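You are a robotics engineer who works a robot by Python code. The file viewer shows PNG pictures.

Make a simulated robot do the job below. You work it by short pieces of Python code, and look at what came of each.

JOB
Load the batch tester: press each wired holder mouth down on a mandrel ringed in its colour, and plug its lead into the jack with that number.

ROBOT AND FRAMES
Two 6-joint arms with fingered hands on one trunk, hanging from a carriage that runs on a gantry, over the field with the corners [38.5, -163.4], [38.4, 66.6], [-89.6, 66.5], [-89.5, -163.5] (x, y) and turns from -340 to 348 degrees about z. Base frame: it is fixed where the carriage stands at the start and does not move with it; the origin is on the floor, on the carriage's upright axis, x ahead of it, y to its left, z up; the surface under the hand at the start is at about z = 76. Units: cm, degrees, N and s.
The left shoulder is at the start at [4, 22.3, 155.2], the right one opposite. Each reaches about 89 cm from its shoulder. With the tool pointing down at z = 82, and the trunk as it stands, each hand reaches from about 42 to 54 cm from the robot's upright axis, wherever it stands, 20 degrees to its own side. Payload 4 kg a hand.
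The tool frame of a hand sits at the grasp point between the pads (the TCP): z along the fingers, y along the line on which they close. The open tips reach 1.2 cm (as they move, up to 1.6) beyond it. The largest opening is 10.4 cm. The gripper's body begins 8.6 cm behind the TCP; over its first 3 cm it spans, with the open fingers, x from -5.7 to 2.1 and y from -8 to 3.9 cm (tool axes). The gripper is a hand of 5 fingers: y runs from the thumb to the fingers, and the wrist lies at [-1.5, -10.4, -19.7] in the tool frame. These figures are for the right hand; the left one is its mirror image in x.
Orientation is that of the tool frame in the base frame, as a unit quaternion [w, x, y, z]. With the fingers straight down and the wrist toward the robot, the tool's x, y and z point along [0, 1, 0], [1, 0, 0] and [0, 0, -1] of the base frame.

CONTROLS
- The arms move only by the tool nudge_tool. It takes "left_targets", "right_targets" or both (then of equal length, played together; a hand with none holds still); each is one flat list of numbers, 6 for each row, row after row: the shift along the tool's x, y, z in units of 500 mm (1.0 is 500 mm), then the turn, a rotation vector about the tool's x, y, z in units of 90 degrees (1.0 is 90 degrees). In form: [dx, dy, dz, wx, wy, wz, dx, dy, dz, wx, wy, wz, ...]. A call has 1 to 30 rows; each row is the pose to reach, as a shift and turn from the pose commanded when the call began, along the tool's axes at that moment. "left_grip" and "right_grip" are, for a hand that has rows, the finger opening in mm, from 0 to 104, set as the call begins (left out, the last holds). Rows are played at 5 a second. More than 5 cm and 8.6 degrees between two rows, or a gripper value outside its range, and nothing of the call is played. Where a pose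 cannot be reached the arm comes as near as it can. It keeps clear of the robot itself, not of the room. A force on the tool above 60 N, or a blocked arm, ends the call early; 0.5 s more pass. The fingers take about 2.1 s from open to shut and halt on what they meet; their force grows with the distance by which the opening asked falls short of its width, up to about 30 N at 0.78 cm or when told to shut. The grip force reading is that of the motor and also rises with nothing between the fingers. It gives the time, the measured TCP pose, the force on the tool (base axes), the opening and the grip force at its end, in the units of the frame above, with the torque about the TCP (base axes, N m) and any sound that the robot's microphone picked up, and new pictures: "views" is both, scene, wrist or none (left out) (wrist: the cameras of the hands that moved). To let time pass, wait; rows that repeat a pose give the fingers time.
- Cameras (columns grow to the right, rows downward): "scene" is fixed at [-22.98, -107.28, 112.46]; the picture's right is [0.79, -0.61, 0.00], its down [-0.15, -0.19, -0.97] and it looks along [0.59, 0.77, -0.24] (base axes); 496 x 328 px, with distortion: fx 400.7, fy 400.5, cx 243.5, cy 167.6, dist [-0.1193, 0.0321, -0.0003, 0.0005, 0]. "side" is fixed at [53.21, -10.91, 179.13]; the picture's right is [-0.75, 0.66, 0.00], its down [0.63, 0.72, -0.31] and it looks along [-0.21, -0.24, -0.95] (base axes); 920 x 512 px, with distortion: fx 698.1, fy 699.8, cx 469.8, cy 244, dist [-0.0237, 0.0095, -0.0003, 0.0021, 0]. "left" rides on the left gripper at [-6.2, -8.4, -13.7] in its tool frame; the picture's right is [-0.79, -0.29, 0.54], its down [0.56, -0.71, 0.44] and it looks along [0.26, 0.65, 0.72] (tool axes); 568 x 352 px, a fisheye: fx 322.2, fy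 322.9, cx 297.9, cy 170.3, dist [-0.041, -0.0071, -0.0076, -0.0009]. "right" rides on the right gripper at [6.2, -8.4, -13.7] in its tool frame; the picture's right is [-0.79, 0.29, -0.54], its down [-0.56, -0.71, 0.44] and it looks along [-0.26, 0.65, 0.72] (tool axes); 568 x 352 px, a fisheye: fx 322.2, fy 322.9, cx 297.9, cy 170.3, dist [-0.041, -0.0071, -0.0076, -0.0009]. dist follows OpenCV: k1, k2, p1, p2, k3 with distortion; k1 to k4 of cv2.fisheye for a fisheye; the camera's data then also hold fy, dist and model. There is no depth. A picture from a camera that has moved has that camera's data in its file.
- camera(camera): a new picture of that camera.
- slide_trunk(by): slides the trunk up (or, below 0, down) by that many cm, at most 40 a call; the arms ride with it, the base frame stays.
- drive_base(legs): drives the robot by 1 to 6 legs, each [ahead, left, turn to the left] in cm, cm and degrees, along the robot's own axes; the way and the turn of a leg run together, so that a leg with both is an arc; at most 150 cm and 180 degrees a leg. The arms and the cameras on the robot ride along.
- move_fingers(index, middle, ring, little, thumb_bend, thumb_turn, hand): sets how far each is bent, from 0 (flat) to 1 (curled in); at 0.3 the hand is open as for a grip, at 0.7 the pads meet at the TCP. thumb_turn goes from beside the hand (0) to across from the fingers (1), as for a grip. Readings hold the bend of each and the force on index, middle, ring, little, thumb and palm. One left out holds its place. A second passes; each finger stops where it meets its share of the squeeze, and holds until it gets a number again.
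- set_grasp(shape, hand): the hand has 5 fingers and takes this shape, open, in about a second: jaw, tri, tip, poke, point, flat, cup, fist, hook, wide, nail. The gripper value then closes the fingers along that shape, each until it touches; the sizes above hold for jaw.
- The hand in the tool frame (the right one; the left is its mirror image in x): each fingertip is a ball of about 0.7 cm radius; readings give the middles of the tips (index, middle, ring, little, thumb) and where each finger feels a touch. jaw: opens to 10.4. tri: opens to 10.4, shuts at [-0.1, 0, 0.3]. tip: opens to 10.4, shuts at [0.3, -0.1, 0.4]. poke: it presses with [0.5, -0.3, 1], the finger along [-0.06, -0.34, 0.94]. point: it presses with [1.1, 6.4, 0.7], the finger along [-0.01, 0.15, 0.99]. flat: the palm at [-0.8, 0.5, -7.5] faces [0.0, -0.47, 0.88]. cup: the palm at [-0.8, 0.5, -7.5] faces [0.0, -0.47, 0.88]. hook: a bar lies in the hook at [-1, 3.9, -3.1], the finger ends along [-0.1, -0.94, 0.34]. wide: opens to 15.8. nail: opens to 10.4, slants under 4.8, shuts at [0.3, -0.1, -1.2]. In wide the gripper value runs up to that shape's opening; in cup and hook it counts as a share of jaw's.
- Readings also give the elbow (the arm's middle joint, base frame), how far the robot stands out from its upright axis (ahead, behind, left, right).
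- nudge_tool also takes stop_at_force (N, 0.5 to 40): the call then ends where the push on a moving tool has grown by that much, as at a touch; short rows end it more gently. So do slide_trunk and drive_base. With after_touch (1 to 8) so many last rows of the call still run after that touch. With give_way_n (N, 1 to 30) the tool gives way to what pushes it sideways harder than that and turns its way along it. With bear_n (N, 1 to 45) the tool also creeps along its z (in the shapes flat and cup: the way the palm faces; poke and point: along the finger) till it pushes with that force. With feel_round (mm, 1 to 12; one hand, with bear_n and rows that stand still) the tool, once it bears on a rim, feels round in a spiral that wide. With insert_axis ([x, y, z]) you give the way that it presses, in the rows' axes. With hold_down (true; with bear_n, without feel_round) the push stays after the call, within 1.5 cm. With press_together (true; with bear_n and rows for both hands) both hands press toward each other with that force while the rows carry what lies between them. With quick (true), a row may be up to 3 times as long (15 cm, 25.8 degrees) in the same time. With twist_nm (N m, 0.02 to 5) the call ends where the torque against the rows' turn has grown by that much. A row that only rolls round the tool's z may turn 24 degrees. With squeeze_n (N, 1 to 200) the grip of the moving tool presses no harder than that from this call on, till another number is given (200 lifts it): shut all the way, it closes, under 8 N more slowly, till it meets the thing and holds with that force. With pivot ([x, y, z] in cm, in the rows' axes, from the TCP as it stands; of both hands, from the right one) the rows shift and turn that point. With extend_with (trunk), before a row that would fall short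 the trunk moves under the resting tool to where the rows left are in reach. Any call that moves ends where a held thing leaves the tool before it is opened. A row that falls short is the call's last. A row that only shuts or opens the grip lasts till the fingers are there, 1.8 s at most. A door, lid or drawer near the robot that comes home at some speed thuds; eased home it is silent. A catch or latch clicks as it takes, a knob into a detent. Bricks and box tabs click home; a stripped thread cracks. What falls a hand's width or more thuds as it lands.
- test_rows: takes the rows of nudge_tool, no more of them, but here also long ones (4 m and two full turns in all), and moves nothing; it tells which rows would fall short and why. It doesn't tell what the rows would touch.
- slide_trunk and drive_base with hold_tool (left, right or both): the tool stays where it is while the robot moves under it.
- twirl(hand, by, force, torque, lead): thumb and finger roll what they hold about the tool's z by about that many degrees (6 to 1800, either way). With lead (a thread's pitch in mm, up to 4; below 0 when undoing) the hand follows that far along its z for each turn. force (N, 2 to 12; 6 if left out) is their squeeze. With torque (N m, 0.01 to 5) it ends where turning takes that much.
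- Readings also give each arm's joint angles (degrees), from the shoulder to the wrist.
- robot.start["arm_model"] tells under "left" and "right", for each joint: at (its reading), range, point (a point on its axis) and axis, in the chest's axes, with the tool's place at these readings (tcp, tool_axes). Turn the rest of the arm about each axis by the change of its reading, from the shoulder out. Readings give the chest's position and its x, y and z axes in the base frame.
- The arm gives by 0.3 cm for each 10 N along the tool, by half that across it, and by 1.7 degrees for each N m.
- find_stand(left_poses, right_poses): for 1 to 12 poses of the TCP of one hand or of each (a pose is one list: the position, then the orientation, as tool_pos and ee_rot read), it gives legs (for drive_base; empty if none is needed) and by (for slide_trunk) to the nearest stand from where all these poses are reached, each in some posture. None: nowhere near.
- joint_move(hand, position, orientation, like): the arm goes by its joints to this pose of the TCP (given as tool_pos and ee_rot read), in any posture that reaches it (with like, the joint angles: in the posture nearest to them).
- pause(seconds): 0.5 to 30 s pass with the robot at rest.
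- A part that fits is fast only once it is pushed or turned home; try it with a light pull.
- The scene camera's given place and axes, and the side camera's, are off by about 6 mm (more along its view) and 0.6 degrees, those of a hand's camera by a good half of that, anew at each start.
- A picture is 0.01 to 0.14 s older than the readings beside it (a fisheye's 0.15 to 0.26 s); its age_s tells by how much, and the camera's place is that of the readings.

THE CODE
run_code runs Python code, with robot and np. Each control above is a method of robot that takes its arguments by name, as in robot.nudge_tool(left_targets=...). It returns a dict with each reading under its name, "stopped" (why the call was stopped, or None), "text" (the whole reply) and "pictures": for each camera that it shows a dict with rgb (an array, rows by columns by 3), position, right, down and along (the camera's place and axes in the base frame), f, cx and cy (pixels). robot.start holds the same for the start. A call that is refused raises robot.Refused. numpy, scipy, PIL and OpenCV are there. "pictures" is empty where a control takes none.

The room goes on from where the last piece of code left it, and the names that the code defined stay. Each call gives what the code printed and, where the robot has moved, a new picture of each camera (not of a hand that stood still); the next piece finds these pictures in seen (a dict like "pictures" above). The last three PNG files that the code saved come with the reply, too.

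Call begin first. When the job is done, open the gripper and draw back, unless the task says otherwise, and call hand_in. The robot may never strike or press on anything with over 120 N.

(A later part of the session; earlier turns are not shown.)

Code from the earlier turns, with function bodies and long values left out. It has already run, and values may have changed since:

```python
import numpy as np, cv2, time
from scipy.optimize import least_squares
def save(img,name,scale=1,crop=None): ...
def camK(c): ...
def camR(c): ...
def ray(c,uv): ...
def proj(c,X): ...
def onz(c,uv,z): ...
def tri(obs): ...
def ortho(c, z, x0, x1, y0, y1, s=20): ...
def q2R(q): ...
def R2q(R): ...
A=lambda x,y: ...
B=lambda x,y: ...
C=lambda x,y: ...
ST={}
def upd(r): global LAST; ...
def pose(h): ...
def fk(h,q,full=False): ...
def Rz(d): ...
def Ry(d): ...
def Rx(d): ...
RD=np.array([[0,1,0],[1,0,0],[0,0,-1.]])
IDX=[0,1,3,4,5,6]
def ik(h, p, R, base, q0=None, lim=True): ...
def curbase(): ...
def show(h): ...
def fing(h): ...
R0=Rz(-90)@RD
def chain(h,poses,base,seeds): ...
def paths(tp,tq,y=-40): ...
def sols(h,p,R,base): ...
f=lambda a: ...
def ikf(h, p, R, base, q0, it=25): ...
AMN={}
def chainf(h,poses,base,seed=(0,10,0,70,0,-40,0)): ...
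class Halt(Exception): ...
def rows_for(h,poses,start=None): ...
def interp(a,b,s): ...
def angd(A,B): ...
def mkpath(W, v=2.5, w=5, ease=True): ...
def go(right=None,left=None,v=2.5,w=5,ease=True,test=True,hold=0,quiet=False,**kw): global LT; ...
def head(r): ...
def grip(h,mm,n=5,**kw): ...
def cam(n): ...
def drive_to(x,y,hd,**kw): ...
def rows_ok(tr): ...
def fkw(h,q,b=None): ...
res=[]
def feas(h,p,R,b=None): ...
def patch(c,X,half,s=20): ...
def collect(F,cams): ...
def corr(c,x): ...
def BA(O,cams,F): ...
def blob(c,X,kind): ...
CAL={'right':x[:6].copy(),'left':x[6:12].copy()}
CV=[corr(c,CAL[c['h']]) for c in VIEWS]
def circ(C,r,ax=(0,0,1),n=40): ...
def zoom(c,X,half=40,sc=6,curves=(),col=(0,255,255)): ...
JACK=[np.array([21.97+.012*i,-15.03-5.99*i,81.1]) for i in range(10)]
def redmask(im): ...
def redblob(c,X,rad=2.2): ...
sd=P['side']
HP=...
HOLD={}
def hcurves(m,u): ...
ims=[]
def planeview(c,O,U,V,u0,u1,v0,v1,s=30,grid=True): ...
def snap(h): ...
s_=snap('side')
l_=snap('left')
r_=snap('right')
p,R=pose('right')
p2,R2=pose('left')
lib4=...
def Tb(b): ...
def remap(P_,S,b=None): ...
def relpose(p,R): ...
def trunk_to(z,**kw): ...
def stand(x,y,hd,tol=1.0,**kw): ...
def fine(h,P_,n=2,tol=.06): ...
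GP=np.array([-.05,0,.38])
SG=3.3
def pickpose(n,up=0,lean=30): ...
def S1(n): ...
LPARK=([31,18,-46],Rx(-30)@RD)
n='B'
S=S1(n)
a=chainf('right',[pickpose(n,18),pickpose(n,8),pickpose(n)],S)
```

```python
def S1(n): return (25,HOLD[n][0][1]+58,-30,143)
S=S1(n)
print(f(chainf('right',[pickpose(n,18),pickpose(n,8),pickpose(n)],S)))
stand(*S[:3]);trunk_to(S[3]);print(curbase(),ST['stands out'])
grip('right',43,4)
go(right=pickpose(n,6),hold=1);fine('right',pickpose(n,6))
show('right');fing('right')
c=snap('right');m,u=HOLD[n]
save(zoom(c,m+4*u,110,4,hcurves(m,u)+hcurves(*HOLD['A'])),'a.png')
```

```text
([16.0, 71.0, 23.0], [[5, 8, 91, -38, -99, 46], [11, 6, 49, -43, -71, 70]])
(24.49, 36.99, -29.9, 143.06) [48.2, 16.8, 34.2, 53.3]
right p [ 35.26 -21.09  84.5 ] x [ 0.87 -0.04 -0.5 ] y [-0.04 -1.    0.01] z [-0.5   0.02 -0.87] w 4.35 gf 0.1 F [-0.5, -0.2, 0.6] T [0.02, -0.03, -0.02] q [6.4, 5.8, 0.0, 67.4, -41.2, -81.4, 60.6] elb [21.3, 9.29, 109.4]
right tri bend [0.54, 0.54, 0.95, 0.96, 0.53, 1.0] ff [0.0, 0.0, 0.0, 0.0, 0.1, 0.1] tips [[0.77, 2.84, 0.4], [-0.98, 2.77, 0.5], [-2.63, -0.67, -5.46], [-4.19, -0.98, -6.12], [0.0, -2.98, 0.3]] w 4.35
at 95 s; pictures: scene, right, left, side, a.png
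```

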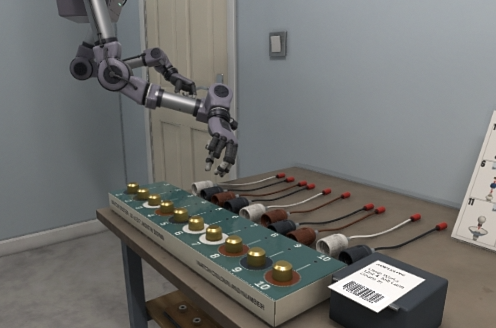

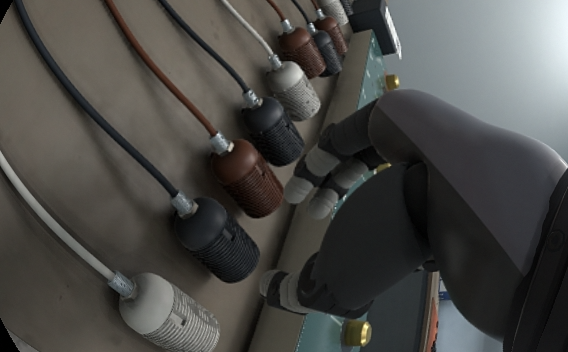

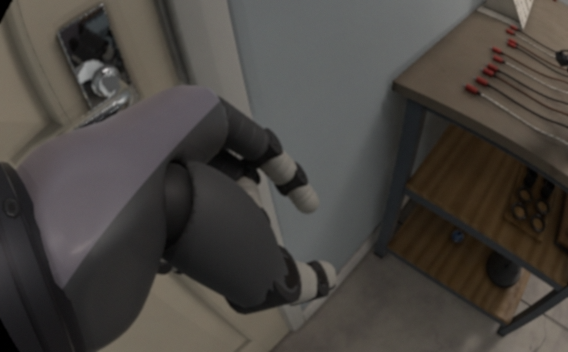

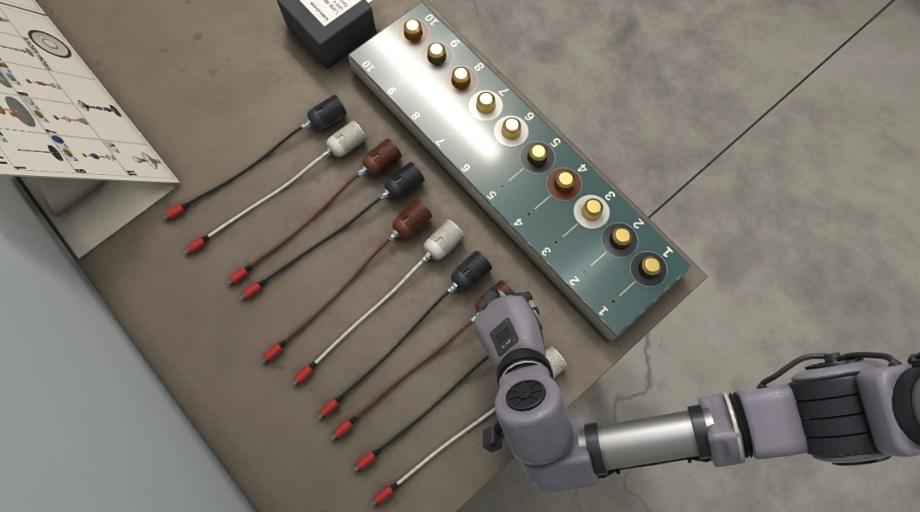

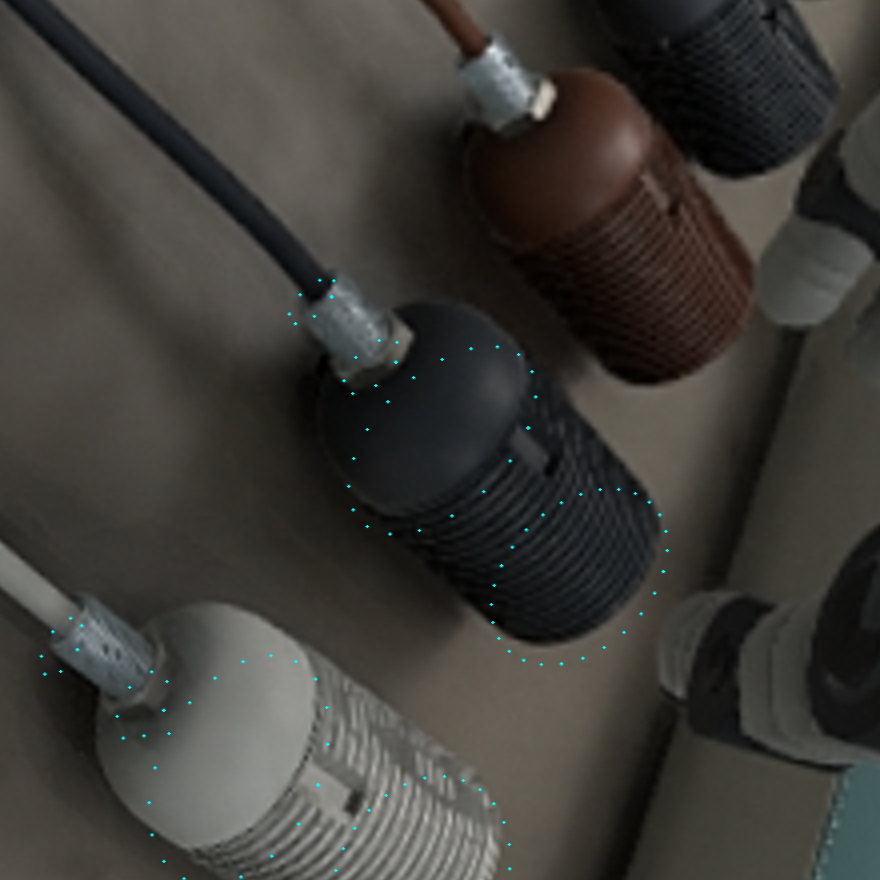

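```python
lib5=r'''
from scipy.ndimage import map_coordinates
def basis(u):
    a=np.cross(u,[0,1,0.]);a/=np.linalg.norm(a);return a,np.cross(u,a)
def hprof(r=1.88,L=5.95,s0=4.55):
    t=np.radians([0,20,40,60,75]);return [(0,r)]+[(s0+(L-s0)*np.sin(a),.5+(r-.5)*np.cos(a)) for a in t]
def silh(c,m,u,prof,step=3):
    a,b=basis(u);T=np.linspace(0,2*np.pi,72,endpoint=False)
    par=np.array([(k,t) for k in range(len(prof)) for t in T]);pr=np.array(prof)
    k=par[:,0].astype(int);X=m+pr[k,0:1]*u+pr[k,1:2]*(np.cos(par[:,1:2])*a+np.sin(par[:,1:2])*b)
    uv=proj(c,X);hl=cv2.convexHull(uv.astype(np.float32),returnPoints=False).ravel()
    cen=uv[hl].mean(0);out=[];acc=0
    for i,j in zip(hl,np.roll(hl,-1)):
        d=uv[j]-uv[i];L=np.linalg.norm(d)
        if L<1e-6: continue
        nn=np.array([d[1],-d[0]])/L
        if nn@(uv[i]-cen)<0: nn=-nn
        while acc<L:
            out.append((k[i],par[i,1],k[j],par[j,1],acc/L,nn[0],nn[1]));acc+=step
        acc-=L
    return np.array(out)
def silX(sp,m,u,prof):
    a,b=basis(u);pr=np.array(prof)
    def pt(k,t):
        k=k.astype(int);return m+pr[k,0:1]*u+pr[k,1:2]*(np.cos(t)[:,None]*a+np.sin(t)[:,None]*b)
    w=sp[:,4:5];return pt(sp[:,0],sp[:,1])*(1-w)+pt(sp[:,2],sp[:,3])*w
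def edges(c,uv,nn,rng,feat=None):
    key='_f'+str(feat.__name__ if feat else '')
    if key not in c:
        im=cv2.GaussianBlur(c['rgb'].astype(np.float32),(0,0),.7)
        c[key]=feat(im) if feat else np.sqrt(im)*16
    im=c[key];H,W=im.shape[:2]
    ts=np.arange(-rng-.5,rng+.51,.25);tg=np.c_[-nn[:,1],nn[:,0]]
    v=0
    for o in(-1.5,0,1.5):
        p=uv[:,None]+ts[None,:,None]*nn[:,None]+o*tg[:,None]
        v=v+np.stack([map_coordinates(im[...,k],[p[...,1],p[...,0]],order=1,mode='nearest') for k in range(im.shape[2])],-1)/3
    g=np.linalg.norm(v[:,4:]-v[:,:-4],axis=2);tt=ts[2:-2]
    gw=g*np.exp(-.5*(tt/(rng*1.0))**2)
    i=gw.argmax(1);gm=g[np.arange(len(g)),i]
    ok=(i>0)&(i<len(tt)-1)&(gm>4)&(uv[:,0]>3)&(uv[:,0]<W-4)&(uv[:,1]>3)&(uv[:,1]<H-4)
    if c.get('mask') is not None:
        ok&=~c['mask'][np.clip(uv[:,1].astype(int),0,H-1),np.clip(uv[:,0].astype(int),0,W-1)]
    return uv+tt[i][:,None]*nn,ok*np.minimum(gm/15,1)
def fitrev(cams,model,x0,sig,rngs=(6,4,3,2),feat=None):
    x=np.array(x0,float)
    for rng in rngs:
        m,u,prof=model(x);D=[]
        for c in cams:
            mc,uc=(m,u) if 'T' not in c else (c['T'][0]+c['T'][1]@m,c['T'][1]@u)
            sp=silh(c,mc,uc,prof);uv=proj(c,silX(sp,mc,uc,prof))
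            scl=min(1,max(.4,20/np.linalg.norm(mc-c['position'])*c['f']/322))
            e,w=edges(c,uv,sp[:,5:7],max(2,round(rng*scl)),feat);D.append((c,sp,e,w))
        def res(x):
            m,u,prof=model(x);r=[]
            for c,sp,e,w in D:
                mc,uc=(m,u) if 'T' not in c else (c['T'][0]+c['T'][1]@m,c['T'][1]@u)
                r.append(((proj(c,silX(sp,mc,uc,prof))-e)*sp[:,5:7]).sum(1)*w)
            return np.concatenate(r+[(x-x0)/np.array(sig)*1.0])
        s=least_squares(res,x,loss='cauchy',f_scale=.7,diff_step=None,x_scale=np.array(sig));x=s.x
    return x,float(np.median(np.abs(s.fun[s.fun!=0])))
def outline(c,m,u,prof,step=3):
    if 'T' in c: m,u=c['T'][0]+c['T'][1]@m,c['T'][1]@u
    return silX(silh(c,m,u,prof,step),m,u,prof)
def uyaw(a,b=0): return Rz(a)@Ry(b)@np.array([1.,0,0])
'''
open('lib5.py','w').write(lib5); exec(lib5)
SD=corr(sd,CAL['side']);SD['h']='side'
cB=c
for nme,cs in (('A',[cB,CV[18],CV[14],SD]),('B',[cB,CV[18],CV[14],SD]),('C',[cB,CV[18],CV[14],CV[2],SD]),('E',[cB,CV[0],CV[2],SD]),('I',[CV[6],CV[8],CV[10],SD])):
    m,u=HOLD[nme];x0=np.r_[m,np.degrees(np.arctan2(u[1],u[0])),0,1.88,5.95,4.55]
    x,e=fitrev(cs,lambda x:(x[:3],uyaw(x[3],x[4]),hprof(*x[5:])),x0,[.3,.3,.3,3,2,.1,.3,.3]);print(nme,x-np.r_[x0[:2],0,x0[3],0,0,0,0],round(e,2))
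    if nme=='B': xb=x;csb=cs
save(np.hstack([zoom(c,xb[:3]+[3,0,0],hf,s_,[outline(c,xb[:3],uyaw(*xb[3:5]),hprof(*xb[5:]))]) for c,hf,s_ in zip(csb,(60,40,40,30),(3*2//2*1,4,4,6)) if hf*s_==180 or 1][0:1]+[cv2.resize(zoom(c,xb[:3]+[3,0,0],30,6,[outline(c,xb[:3],uyaw(*xb[3:5]),hprof(*xb[5:]))]),(360,360)) for c in csb[1:]]),'a.png')
```

```text
A [ 0.22 -0.01 77.9  -4.17 -1.05  1.82  6.04  4.65] 0.32
B [ 0.2  -0.23 77.89  0.24 -1.    1.85  5.35  4.5 ] 0.38
C [-0.08  0.11 78.16 -2.35  0.53  1.84  5.73  4.15] 0.33
E [ 0.12  0.05 77.91 -0.02 -0.48  1.88  5.82  4.48] 0.26
I [-0.03  0.08 78.    0.1   0.99  1.9   5.98  4.04] 0.23
at 95 s; pictures: a.png
```

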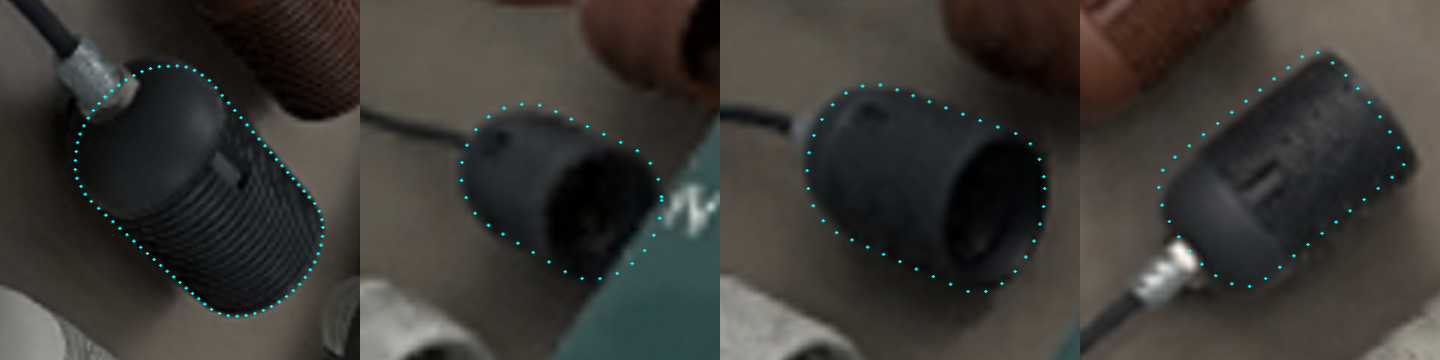

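```python
PROF=hprof(1.88,5.9,4.3)
cs=[cB]
for d in ([-3,-9,3],[-6,-3,4]):
    p,R=pickpose(n,6);go(right=(p+d,Ry(-12 if d[0]<-4 else 0)@R),hold=2);cs.append(snap('right'))
for nme in 'ABCD':
    m,u=HOLD[nme];x0=np.r_[m,np.degrees(np.arctan2(u[1],u[0])),0]
    x,e=fitrev(cs,lambda x:(x[:3],uyaw(x[3],x[4]),PROF),x0,[.3,.3,.3,3,1]);print(nme,x-x0,round(e,2))
    if nme=='B':xb=x
save(np.hstack([zoom(c,xb[:3]+[3,0,0],70,3,[outline(c,xb[:3],uyaw(*xb[3:5]),PROF)]) for c in cs]),'a.png')
c=cs[-1]
for i in range(10):
    u=blob(c,JACK[i],'j')
    if u is not None: print(i,onz(c,u,81.1)-JACK[i])
```

```text
A [ 0.3  -0.04 -0.22 -2.49 -5.59] 0.39
B [ 0.19 -0.11 -0.11 -0.46 -2.35] 0.51
C [ 0.18 -0.14 -0.37  1.8  -7.22] 0.43
D [ 0.06 -0.15 -0.46  2.36 -4.23] 0.33
1 [0.11 0.06 0.  ]
2 [0.13 0.09 0.  ]
6 [0.23 0.49 0.  ]
at 98 s; pictures: scene, right, side, a.png
```

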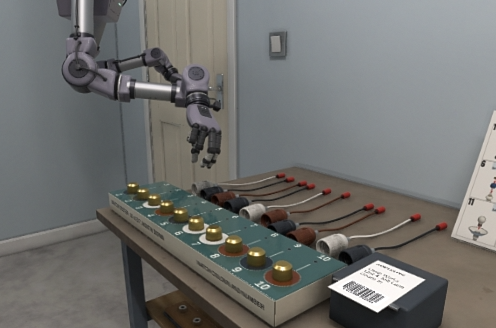

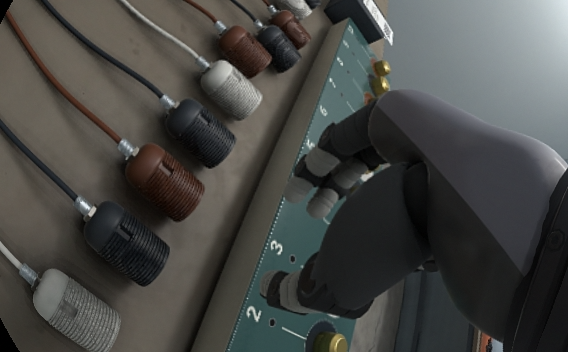

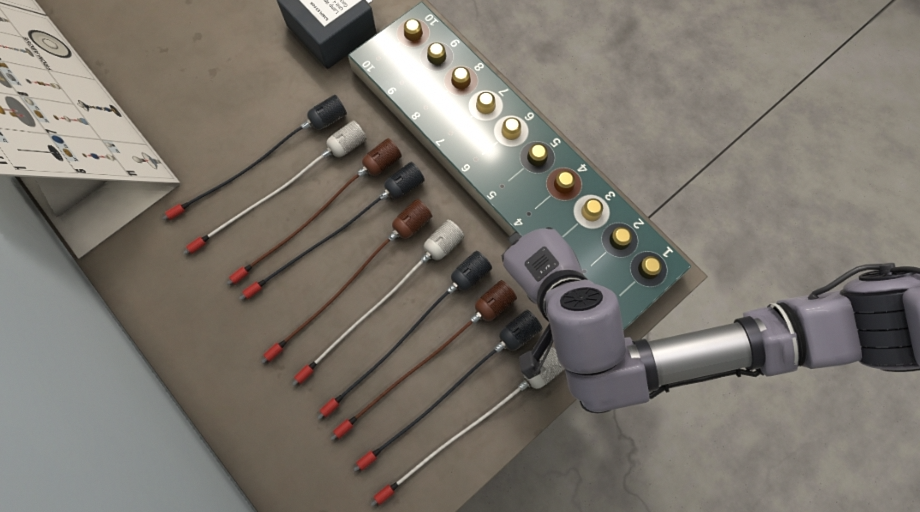

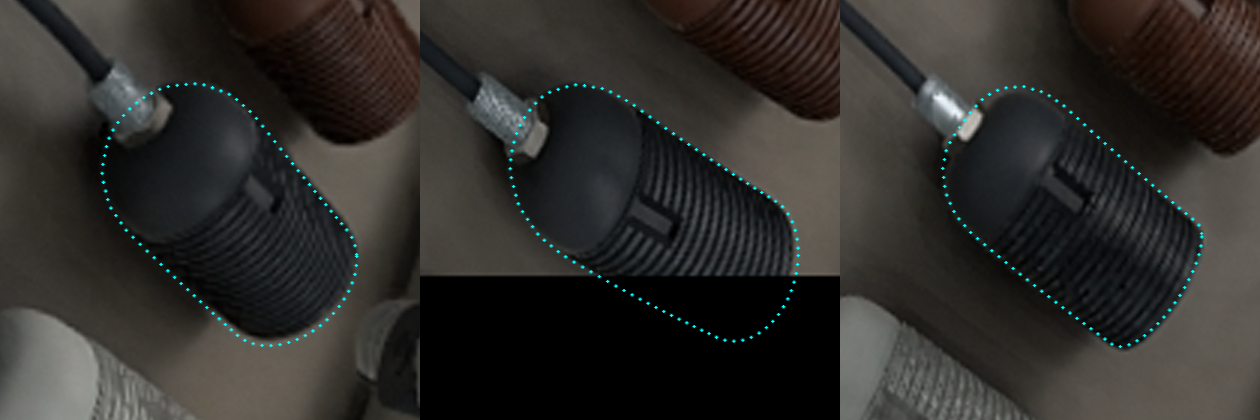

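```python
PROF=hprof(1.85,5.75,4.25)
for k in HOLD: HOLD[k]=(HOLD[k][0]+[.15,-.03,-.03],HOLD[k][1])
HOLD['B']=(HOLD['B'][0]+[.08,-.05,0],HOLD['B'][1])
go(right=[pickpose(n,7),pickpose(n,3)],hold=1);fine('right',pickpose(n,3))
r=go(right=pickpose(n,0),v=.5,ease=False,stop_at_force=5,hold=1)
show('right');fing('right');print(pickpose(n)[0])
c1=snap('right')
r=grip('right',0,6,squeeze_n=20);print(head(r));show('right');fing('right');print([ (k,v) for k,v in r.items() if 'touch' in k])
c2=snap('right')
save(np.hstack([c1['rgb'][100:352,150:420],c2['rgb'][100:352,150:420]]),'a.png',2.5)
```

```text
stopped: stopped in row 7 (right hand): the force on the tool changed by as much as was asked; the commanded pose now lies on the row's line, as far along as the tool got
right p [ 35.63 -21.1   78.45] x [ 0.86 -0.05 -0.5 ] y [-0.05 -1.    0.01] z [-0.5   0.01 -0.86] w 4.28 gf 0.0 F [-0.9, 0.4, 2.1] T [-0.05, 0.02, -0.01] q [11.4, 4.8, 0.0, 48.5, -44.9, -71.7, 70.6] elb [24.03, 8.08, 109.97]
right tri bend [0.54, 0.53, 0.95, 0.96, 0.53, 1.0] ff [0.0, 1.5, 0.0, 0.1, 0.0, 0.0] tips [[0.77, 2.84, 0.4], [-1.03, 2.82, 0.4], [-2.63, -0.67, -5.46], [-4.19, -0.98, -6.12], [0.0, -2.98, 0.3]] w 4.28
[ 35.46 -21.1   78.27]

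right p [ 35.61 -21.1   78.43] x [ 0.86 -0.04 -0.5 ] y [-0.05 -1.    0.01] z [-0.5   0.02 -0.86] w 2.92 gf 18.3 F [0.6, -0.3, 0.3] T [0.03, -0.02, -0.01] q [11.4, 4.8, 0.0, 48.5, -44.7, -71.6, 70.4] elb [24.03, 8.08, 109.97]
right tri bend [0.59, 0.6, 1.0, 1.0, 0.57, 1.0] ff [8.2, 7.2, 0.0, 0.1, 15.0, 0.1] tips [[0.72, 2.15, 0.45], [-0.95, 2.01, 0.42], [-2.74, -0.52, -6.47], [-4.36, -0.86, -7.0], [0.02, -2.46, 0.26]] w 2.92
[('right_touch', [[0.61, 1.83, 0.44], [-0.92, 1.64, 0.54], None, None, [0.03, -1.93, 0.45]])]
at 105 s; pictures: scene, right, side, a.png
```

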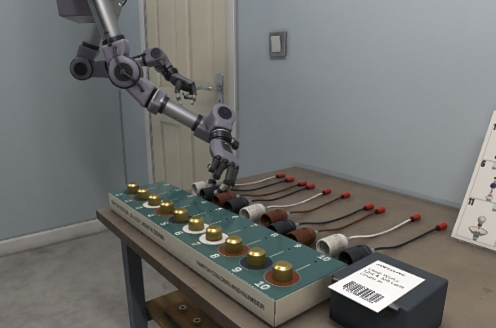

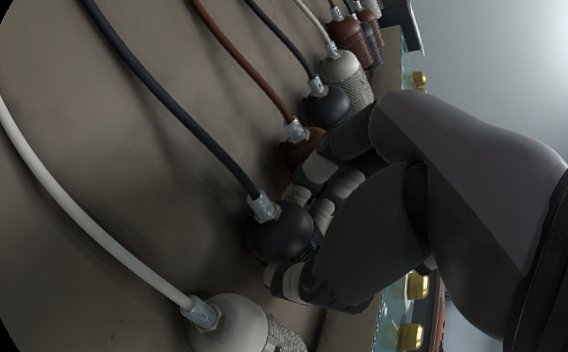

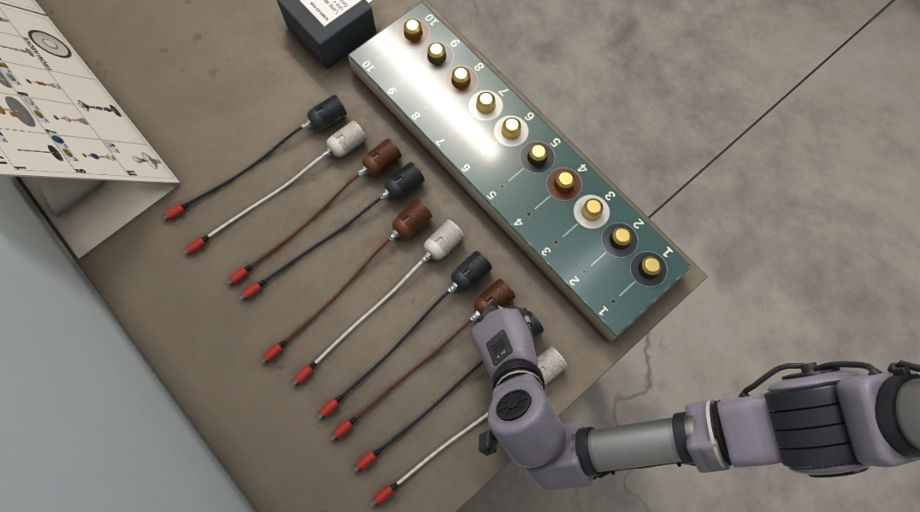

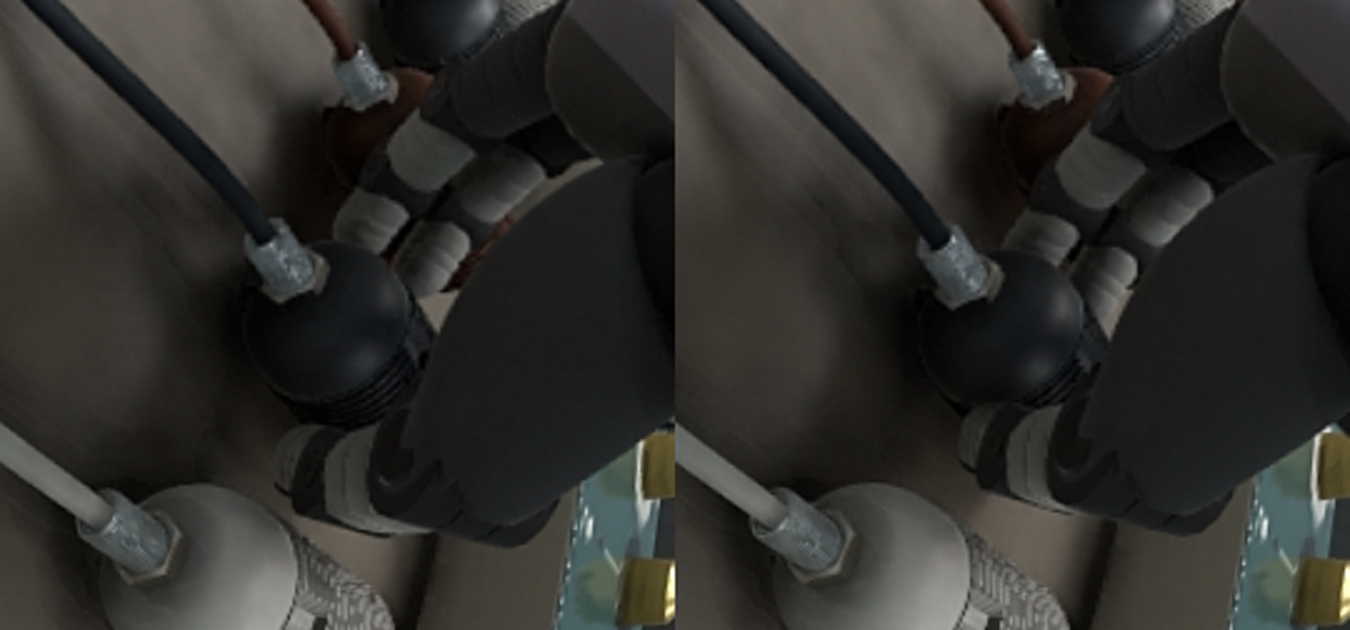

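```python
p,R=pose('right');PICK=(p,R)
m,u=HOLD[n];HIN=(R.T@(m-p),R.T@u);print(HIN)
yw=np.degrees(np.arctan2(u[1],u[0]));y=p[1]
W=[(p+[0,0,5],R),(np.array([40,y,92]),Rz(yw)@Ry(15)@R0),(np.array([45,y,102]),Ry(-5)@R0)]
print(f(chainf('right',W,curbase())))
go(right=W[:2],v=1.5,w=4);c1=snap('right');s1=snap('scene')
go(right=W[2:],v=1.5,w=4);show('right');fing('right');c2=snap('right');s2=snap('scene')
save(np.hstack([s1['rgb'][70:230,160:330],s2['rgb'][70:230,160:330]]),'a.png',4)
```

```text
(array([-2.95, -0.01,  2.25]), array([ 0.86,  0.  , -0.5 ]))
([16.0, 80.0, 24.0], [[8, 5, 63, -42, -80, 63], [5, 10, 108, -20, -90, 59]])
right p [ 45.07 -21.13 101.95] x [ 1.   -0.    0.09] y [ 0. -1. -0.] z [ 0.09  0.   -1.  ] w 2.76 gf 19.9 F [0.7, 0.1, 0.2] T [0.0, 0.04, -0.03] q [4.7, 10.1, 0.0, 108.2, -19.2, -89.8, 58.8] elb [18.9, 7.42, 109.16]
right tri bend [0.59, 0.6, 1.0, 1.0, 0.57, 1.0] ff [9.7, 9.1, 0.0, 0.0, 17.7, 0.0] tips [[0.72, 2.15, 0.45], [-0.95, 2.01, 0.42], [-2.7, -0.41, -6.53], [-4.32, -0.73, -7.03], [0.1, -2.29, 0.33]] w 2.76
at 111 s; pictures: scene, right, side, a.png
```

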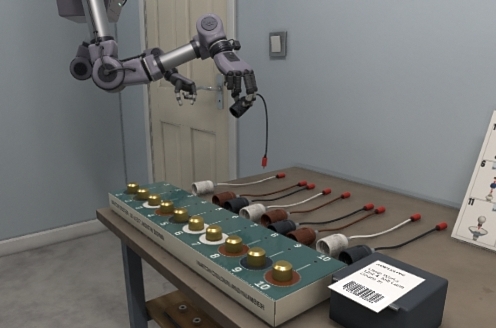

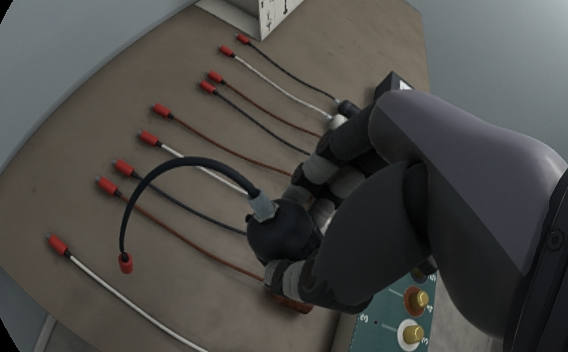

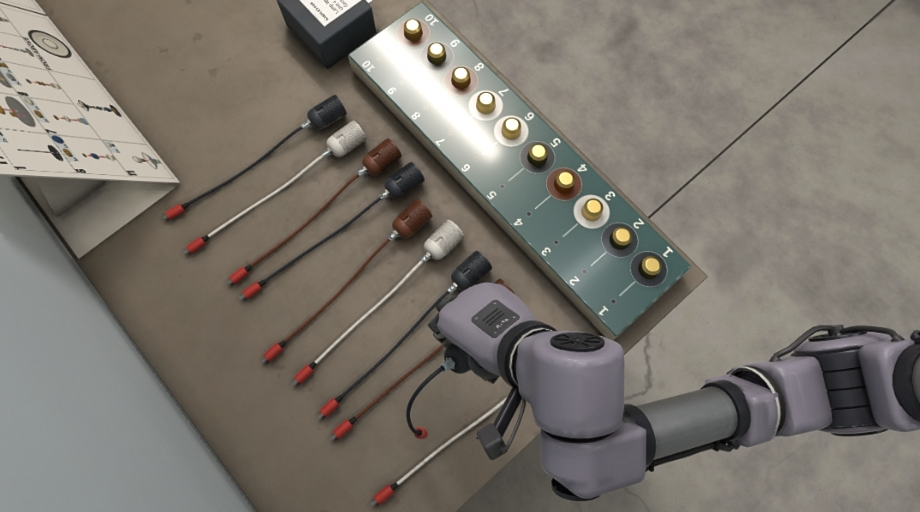

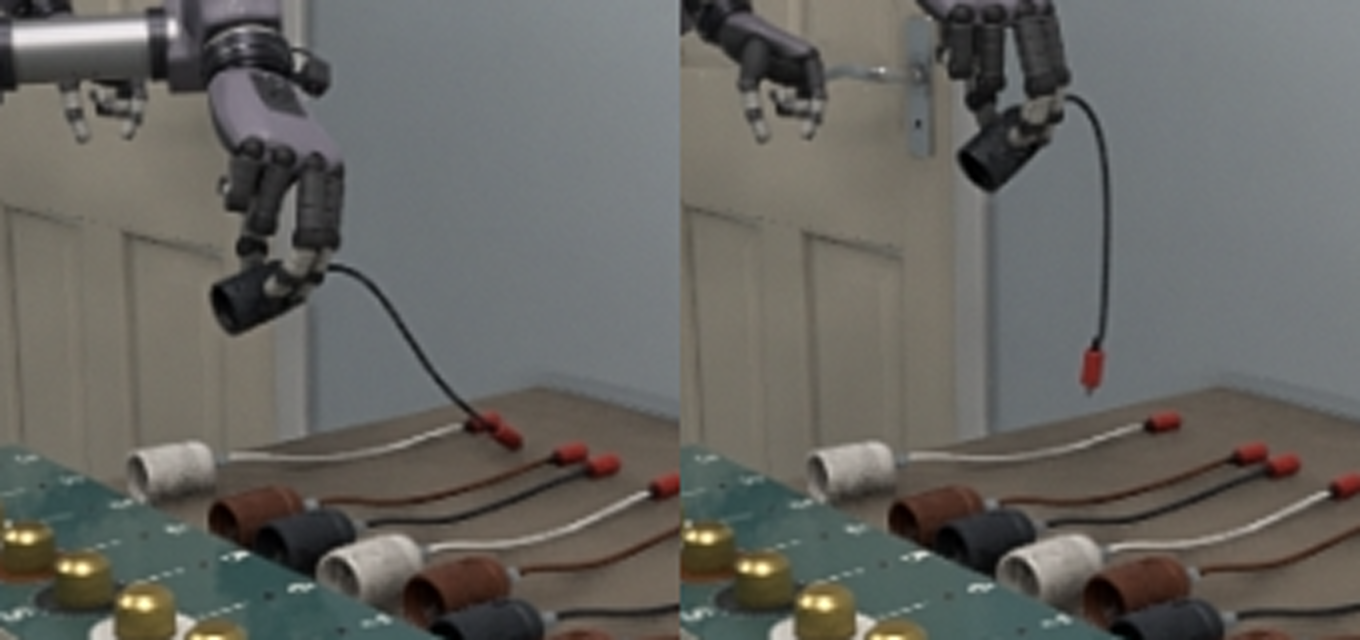

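```python
def redness(im):
    im=im.astype(np.float32);return (im[...,0]+8)/((im[...,1]+im[...,2])/2+8)
def redblob(c,X,rad=3,thr=1.9):
    u=proj(c,X);R=rad/np.linalg.norm(X-c['position'])*c['f']
    n_,lab,st,ce=cv2.connectedComponentsWithStats((redness(cv2.GaussianBlur(c['rgb'],(0,0),.7))>thr).astype(np.uint8))
    k=[i for i in range(1,n_) if np.linalg.norm(ce[i]-u)<R and st[i,4]>8]
    return ce[min(k,key=lambda i:np.linalg.norm(ce[i]-u))] if k else None
X=np.array([52,-21,83.])
for i in range(8):
    c=snap('right');print(redblob(c,X),end=' ');r=upd(robot.pause(seconds=.6))
print(ST['time_s'])
s_=snap('side');X,e=tri([(c,redblob(c,X)),(s_,redblob(s_,X))]);print(X,e,X-pose('right')[0])
y=-40;res=[]
for lean,off in ((-30,(6.3,-16.5)),(-45,(5.7,-15)),(-60,(5,-14))):
 for yr in (20,35):
  for yl in (-20,-35):
   for dx in (-2,1,4,7):
    for dy in (44,50,56):
     for dz in (38,44,50):
        pr=np.array([30,y,112.]);b=(30+dx,y+dy,-90,112+dz)
        pl=pr+Rz(yr)@np.array([off[0],0,off[1]])
        a=chainf('right',[(pr,Rz(yr)@Ry(lean)@R0)],b);l=chainf('left',[(pl,Rz(yl)@Ry(40)@R0)],b)
        if a and l: res.append((min(a[0],l[0]),(lean,yr,yl,dx,dy,dz),a[4][0],l[4][0]))
res.sort(key=lambda r:-r[0])
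for lean in (-30,-45,-60):
  for yr in (20,35):
    for r in [r for r in res if r[1][0]==lean and r[1][1]==yr][:2]: print(round(r[0],1),r[1],r[2].round(),r[3].round())
```

```text
None None None None None None None None 118.5
Traceback (most recent call last):
  File "code27", line 13, in <module>
    s_=snap('side');X,e=tri([(c,redblob(c,X)),(s_,redblob(s_,X))]);print(X,e,X-pose('right')[0])
                        ~~~^^^^^^^^^^^^^^^^^^^^^^^^^^^^^^^^^^^^^^^
ValueError: cannot reshape array of size 1 into shape (1,2)
at 118 s; pictures: scene, side
```

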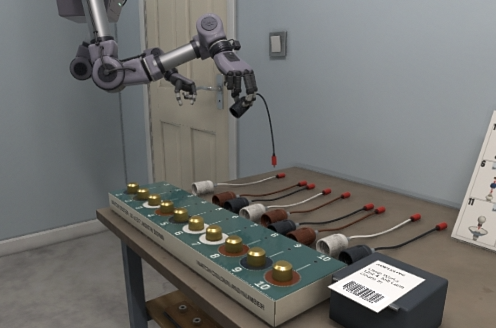

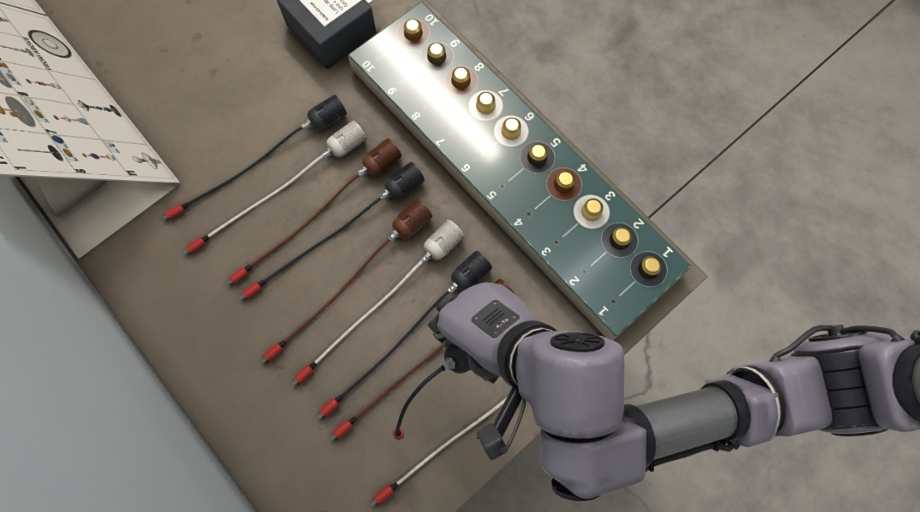

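```python
X=np.array([54,-21,83.])
tr_=[]
for k in range(3):
    row=[]
    for i in range(8):
        r=robot.camera(camera='side');c=corr(r['pictures']['side'],CAL['side'])
        u=redblob(c,X,4.5);row.append(onz(c,u,83)[:2] if u is not None else [np.nan]*2);time.sleep(.1)
    print(r['taken'],np.array(row).T)
    r=upd(robot.pause(seconds=10))
y=-40;res=[]
for lean,off in ((-30,(7.5,-16.5)),(-45,(7,-15)),(-60,(6,-14))):
 for yr in (20,35):
  for yl in (-20,-35):
   for dx in (-2,1,4,7):
    for dy in (44,50,56):
     for dz in (38,44,50):
        pr=np.array([30,y,112.]);b=(30+dx,y+dy,-90,112+dz)
        pl=pr+Rz(yr)@np.array([off[0],0,off[1]])
        a=chainf('right',[(pr,Rz(yr)@Ry(lean)@R0)],b);l=chainf('left',[(pl,Rz(yl)@Ry(40)@R0)],b)
        if a and l: res.append((min(a[0],l[0]),(lean,yr,yl,dx,dy,dz),a[4][0],l[4][0]))
res.sort(key=lambda r:-r[0])
for lean in (-30,-45,-60):
  for yr in (20,35):
    for r in [r for r in res if r[1][0]==lean and r[1][1]==yr][:2]: print(round(r[0],1),r[1],r[2].round(),r[3].round())
```

```text
[[ 57.46  57.48  57.45  57.46  57.44  57.44  57.45  57.45]
 [-20.59 -20.61 -20.59 -20.59 -20.57 -20.55 -20.57 -20.59]]
 [[ 57.43  57.44  57.45  57.42  57.43  57.42  57.43  57.43]
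 [-20.61 -20.59 -20.59 -20.57 -20.59 -20.57 -20.61 -20.59]]
 [[ 57.33  57.45  57.33  57.44  57.33  57.36  57.36  57.35]
 [-20.6  -20.63 -20.6  -20.65 -20.6  -20.62 -20.61 -20.63]]
Traceback (most recent call last):
  File "code28", line 20, in <module>
    a=chainf('right',[(pr,Rz(yr)@Ry(lean)@R0)],b);l=chainf('left',[(pl,Rz(yl)@Ry(40)@R0)],b)
  File "code7", line 39, in chainf
    return (min(mg,-Q[:,5].max()-10,Q[:,3].min()-25),mg,-Q[:,5].max(),np.abs(np.diff(Q,axis=0)).max(),Q,np.array(PT))
                                                                      ~~~~~~~~~~~~~~~~~~~~~~~~~~~~~^^
ValueError: zero-size array to reduction operation maximum which has no identity
at 148 s; pictures: scene, side
```

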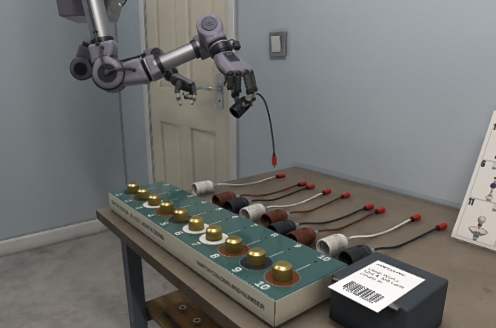

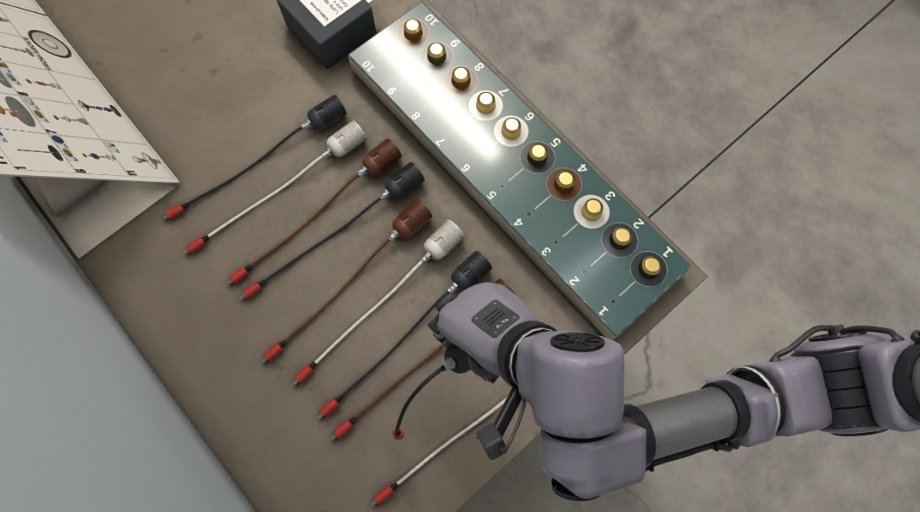

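```python
def chainf(h,poses,base,seed=(0,10,0,70,0,-40,0)):
    q=np.array(seed,float);Q=[];PT=[]
    for p,R in poses:
        q,e,pts=ikf(h,p,R,base,q)
        if e>.2:return None
        Q.append(q);PT.append(pts)
    Q=np.array(Q);rg=AMN[h]['range']
    mg=np.minimum(Q-rg[:,0],rg[:,1]-Q)[:,IDX].min()
    return (min(mg,-Q[:,5].max()-10,Q[:,3].min()-25),mg,-Q[:,5].max(),np.abs(np.diff(Q,axis=0)).max() if len(Q)>1 else 0,Q,np.array(PT))
c=snap('right');s_=snap('side');X=np.array([57.4,-20.6,83]);X,e=tri([(c,redblob(c,X)),(s_,redblob(s_,X))]);print(X,e,X-pose('right')[0])
y=-40;res=[]
for lean,off in ((-30,(11,-16.)),(-45,(9.5,-14.5)),(-60,(8,-13))):
 for yr in (20,35):
  for yl in (-20,-35):
   for dx in (1,3,5,7):
    for dy in (44,50,56):
     for dz in (38,44,50):
        pr=np.array([30,y,112.]);b=(30+dx,y+dy,-90,112+dz)
        pl=pr+Rz(yr)@np.array([off[0],0,off[1]])
        a=chainf('right',[(pr,Rz(yr)@Ry(lean)@R0)],b);l=chainf('left',[(pl,Rz(yl)@Ry(40)@R0)],b)
        if a and l: res.append((min(a[0],l[0]),(lean,yr,yl,dx,dy,dz),a[4][0],l[4][0]))
res.sort(key=lambda r:-r[0])
for lean in (-30,-45,-60):
  for yr in (20,35):
   for yl in (-20,-35):
    for r in [r for r in res if r[1][:3]==(lean,yr,yl)][:1]: print(round(r[0],1),r[1],r[2].round(),r[3].round())
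```

```text
[ 57.17 -20.73  83.77] [0.21528853791129737, 0.215288537911301] [ 12.1    0.41 -18.19]
1.6 (-30, 20, -20, 7, 56, 44) [ 20.  -9.   0.  88.  27. -79.  -7.] [ 20.  -7.   0.  56.  47. -56. -25.]
1.6 (-30, 20, -35, 7, 56, 44) [ 20.  -9.   0.  88.  27. -79.  -7.] [ 35.  -5.   0.  33.  54. -62. -43.]
4.6 (-30, 35, -20, 7, 56, 50) [ 27.  -6.   0.  68.  38. -77. -26.] [ 25.  -6.   0.  36.  57. -46. -41.]
4.3 (-30, 35, -35, 7, 56, 44) [ 27.  -6.   0.  79.  36. -85. -19.] [ 25.  -7.   0.  48.  49. -65. -37.]
5.3 (-45, 20, -20, 5, 50, 50) [ 11.  -5.   0.  86.  45. -72.  -9.] [ 14.  -6.   0.  57.  51. -53. -31.]
5.9 (-45, 20, -35, 5, 56, 44) [ 22.  -5.   0.  82.  44. -76.  -4.] [ 32.  -4.   0.  40.  52. -65. -39.]
6.3 (-45, 35, -20, 3, 56, 50) [ 34.  -5.   0.  52.  52. -76. -26.] [ 23.  -4.   0.  43.  55. -50. -37.]
5.5 (-45, 35, -35, 3, 56, 44) [ 31.  -5.   0.  68.  49. -84. -16.] [ 25.  -4.   0.  52.  50. -69. -35.]
7.4 (-60, 20, -20, 1, 56, 50) [ 28.  -4.   0.  56.  64. -66. -16.] [ 29.  -2.   0.  37.  58. -51. -38.]
7.1 (-60, 20, -35, 3, 50, 50) [ 14.  -2.   0.  75.  63. -70. -10.] [ 24.  -4.   0.  46.  53. -64. -42.]
6.5 (-60, 35, -20, 1, 50, 50) [ 26.  -3.   0.  58.  64. -81. -21.] [  9.  -5.   0.  67.  49. -57. -28.]
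7.7 (-60, 35, -35, 1, 56, 44) [ 37.  -3.   0.  51.  64. -82. -18.] [ 26.  -3.   0.  54.  50. -71. -33.]
at 148 s; pictures: none, as the robot has not moved
```

```python
y=pose('right')[0][1]
T2=(np.array([25,y,114.]),Rz(30)@Ry(-38)@R0);S2=(30,y+53,-90,162)
b1=np.array(curbase());b1[3]=162
for s in np.linspace(0,1,5):
    b=b1+(np.array(S2)-b1)*s;a=chainf('right',[T2],b);print(s,round(a[0]),a[4][0].round(),a[5][0][2].round())
trunk_to(162)
go(right=T2,v=1.5,w=4)
r=drive_to(*S2[:3],hold_tool='right');print(head(r),curbase())
show('right');fing('right')
```

```text
Traceback (most recent call last):
  File "code30", line 6, in <module>
    b=b1+(np.array(S2)-b1)*s;a=chainf('right',[T2],b);print(s,round(a[0]),a[4][0].round(),a[5][0][2].round())
                                                                    ~^^^
TypeError: 'NoneType' object is not subscriptable
at 148 s; pictures: none, as the robot has not moved
```

```python
T1=(pose('right')[0]+[0,0,19],pose('right')[1])
for sb in np.linspace(0,1,6):
    b=b1+(np.array(S2)-b1)*sb;row=[];q=np.array(ST['right_joint angles'])
    for sa in np.linspace(0,1,6):
        a=chainf('right',[interp(T1,T2,sa)],b,q)
        row.append('   -   ' if a is None else '%3d/%3d'%(a[0],a[4][0][5]))
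    print(round(sb,1),row)
```

```text
0.0 [' 21/-89', ' 28/-80', ' 25/-61', ' 22/-33', '   -   ', '   -   ']
0.2 ['  3/-82', ' 13/-79', ' 27/-71', ' 28/-54', ' 23/-33', '  5/-15']
0.4 ['-10/-74', ' -2/-74', '  9/-73', ' 23/-66', ' 34/-54', ' 33/-43']
0.6 ['-22/-66', '-15/-69', ' -5/-72', '  7/-72', ' 20/-67', ' 32/-62']
0.8 ['-32/-59', '-26/-63', '-17/-69', ' -6/-73', '  6/-74', ' 17/-73']
1.0 ['-41/-52', '-36/-57', '-27/-65', '-16/-73', ' -5/-77', '  4/-79']
at 148 s; pictures: none, as the robot has not moved
```

```python
def to_handover():
    y=pose('right')[0][1]
    T2=(np.array([25,y,114.]),Rz(30)@Ry(-38)@R0);S2=np.array((30,y+53,-90,162))
    trunk_to(162);b1=np.array(curbase());T1=pose('right')
    go(right=interp(T1,T2,.35),v=1.5,w=4)
    drive_to(*(b1+(S2-b1)*.45)[:3],hold_tool='right')
    go(right=T2,v=1.5,w=4)
    drive_to(*S2[:3],hold_tool='right')
    b=curbase()
    if abs(b[2]+90)>1.2 or np.hypot(b[0]-S2[0],b[1]-S2[1])>1: drive_to(*S2[:3],hold_tool='right')
    fine('right',T2,1,.2)
    return T2
T2=to_handover();print(curbase());show('right');fing('right')
grip('left',34,4)
PH=T2[0]+Rz(30)@np.array([10.3,0,-15.2])
RL=Rz(-20)@Ry(40)@R0
go(left=(PH-RL[:,2]*9,RL));upd(robot.pause(seconds=4))
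cr,cl=snap('right'),snap('left')
ob=[(c,redblob(c,PH,4)) for c in (cr,cl)];print(ob[0][1],ob[1][1]);X,e=tri(ob);print(X,e,X-PH)
save(np.hstack([zoom(c,X,50,6) for c in (cr,cl)]),'a.png')
```

```text
!! right off by 0.54 0.5 
(29.67, 31.88, -90.6, 161.88)
right p [ 24.92 -21.04 113.96] x [0.68 0.39 0.61] y [ 0.5  -0.87  0.  ] z [ 0.53  0.31 -0.79] w 2.67 gf 20.0 F [0.1, 0.4, -0.2] T [0.01, 0.02, -0.01] q [21.0, -7.2, 0.0, 78.2, 40.5, -79.6, -16.5] elb [11.61, 13.13, 131.27]
right tri bend [0.59, 0.6, 1.0, 1.0, 0.57, 1.0] ff [11.2, 7.7, 0.0, 0.0, 17.2, 0.1] tips [[0.72, 2.23, 0.41], [-0.95, 2.01, 0.42], [-2.7, -0.41, -6.53], [-4.32, -0.73, -7.03], [-0.02, -2.36, 0.3]] w 2.67
[209.49 284.59] [355.33 272.73]
[ 34.65 -16.31  98.59] [0.02739512643986212, 0.027395126439852986] [ 0.73 -0.32 -0.21]
at 179 s; pictures: scene, right, left, side, a.png
```

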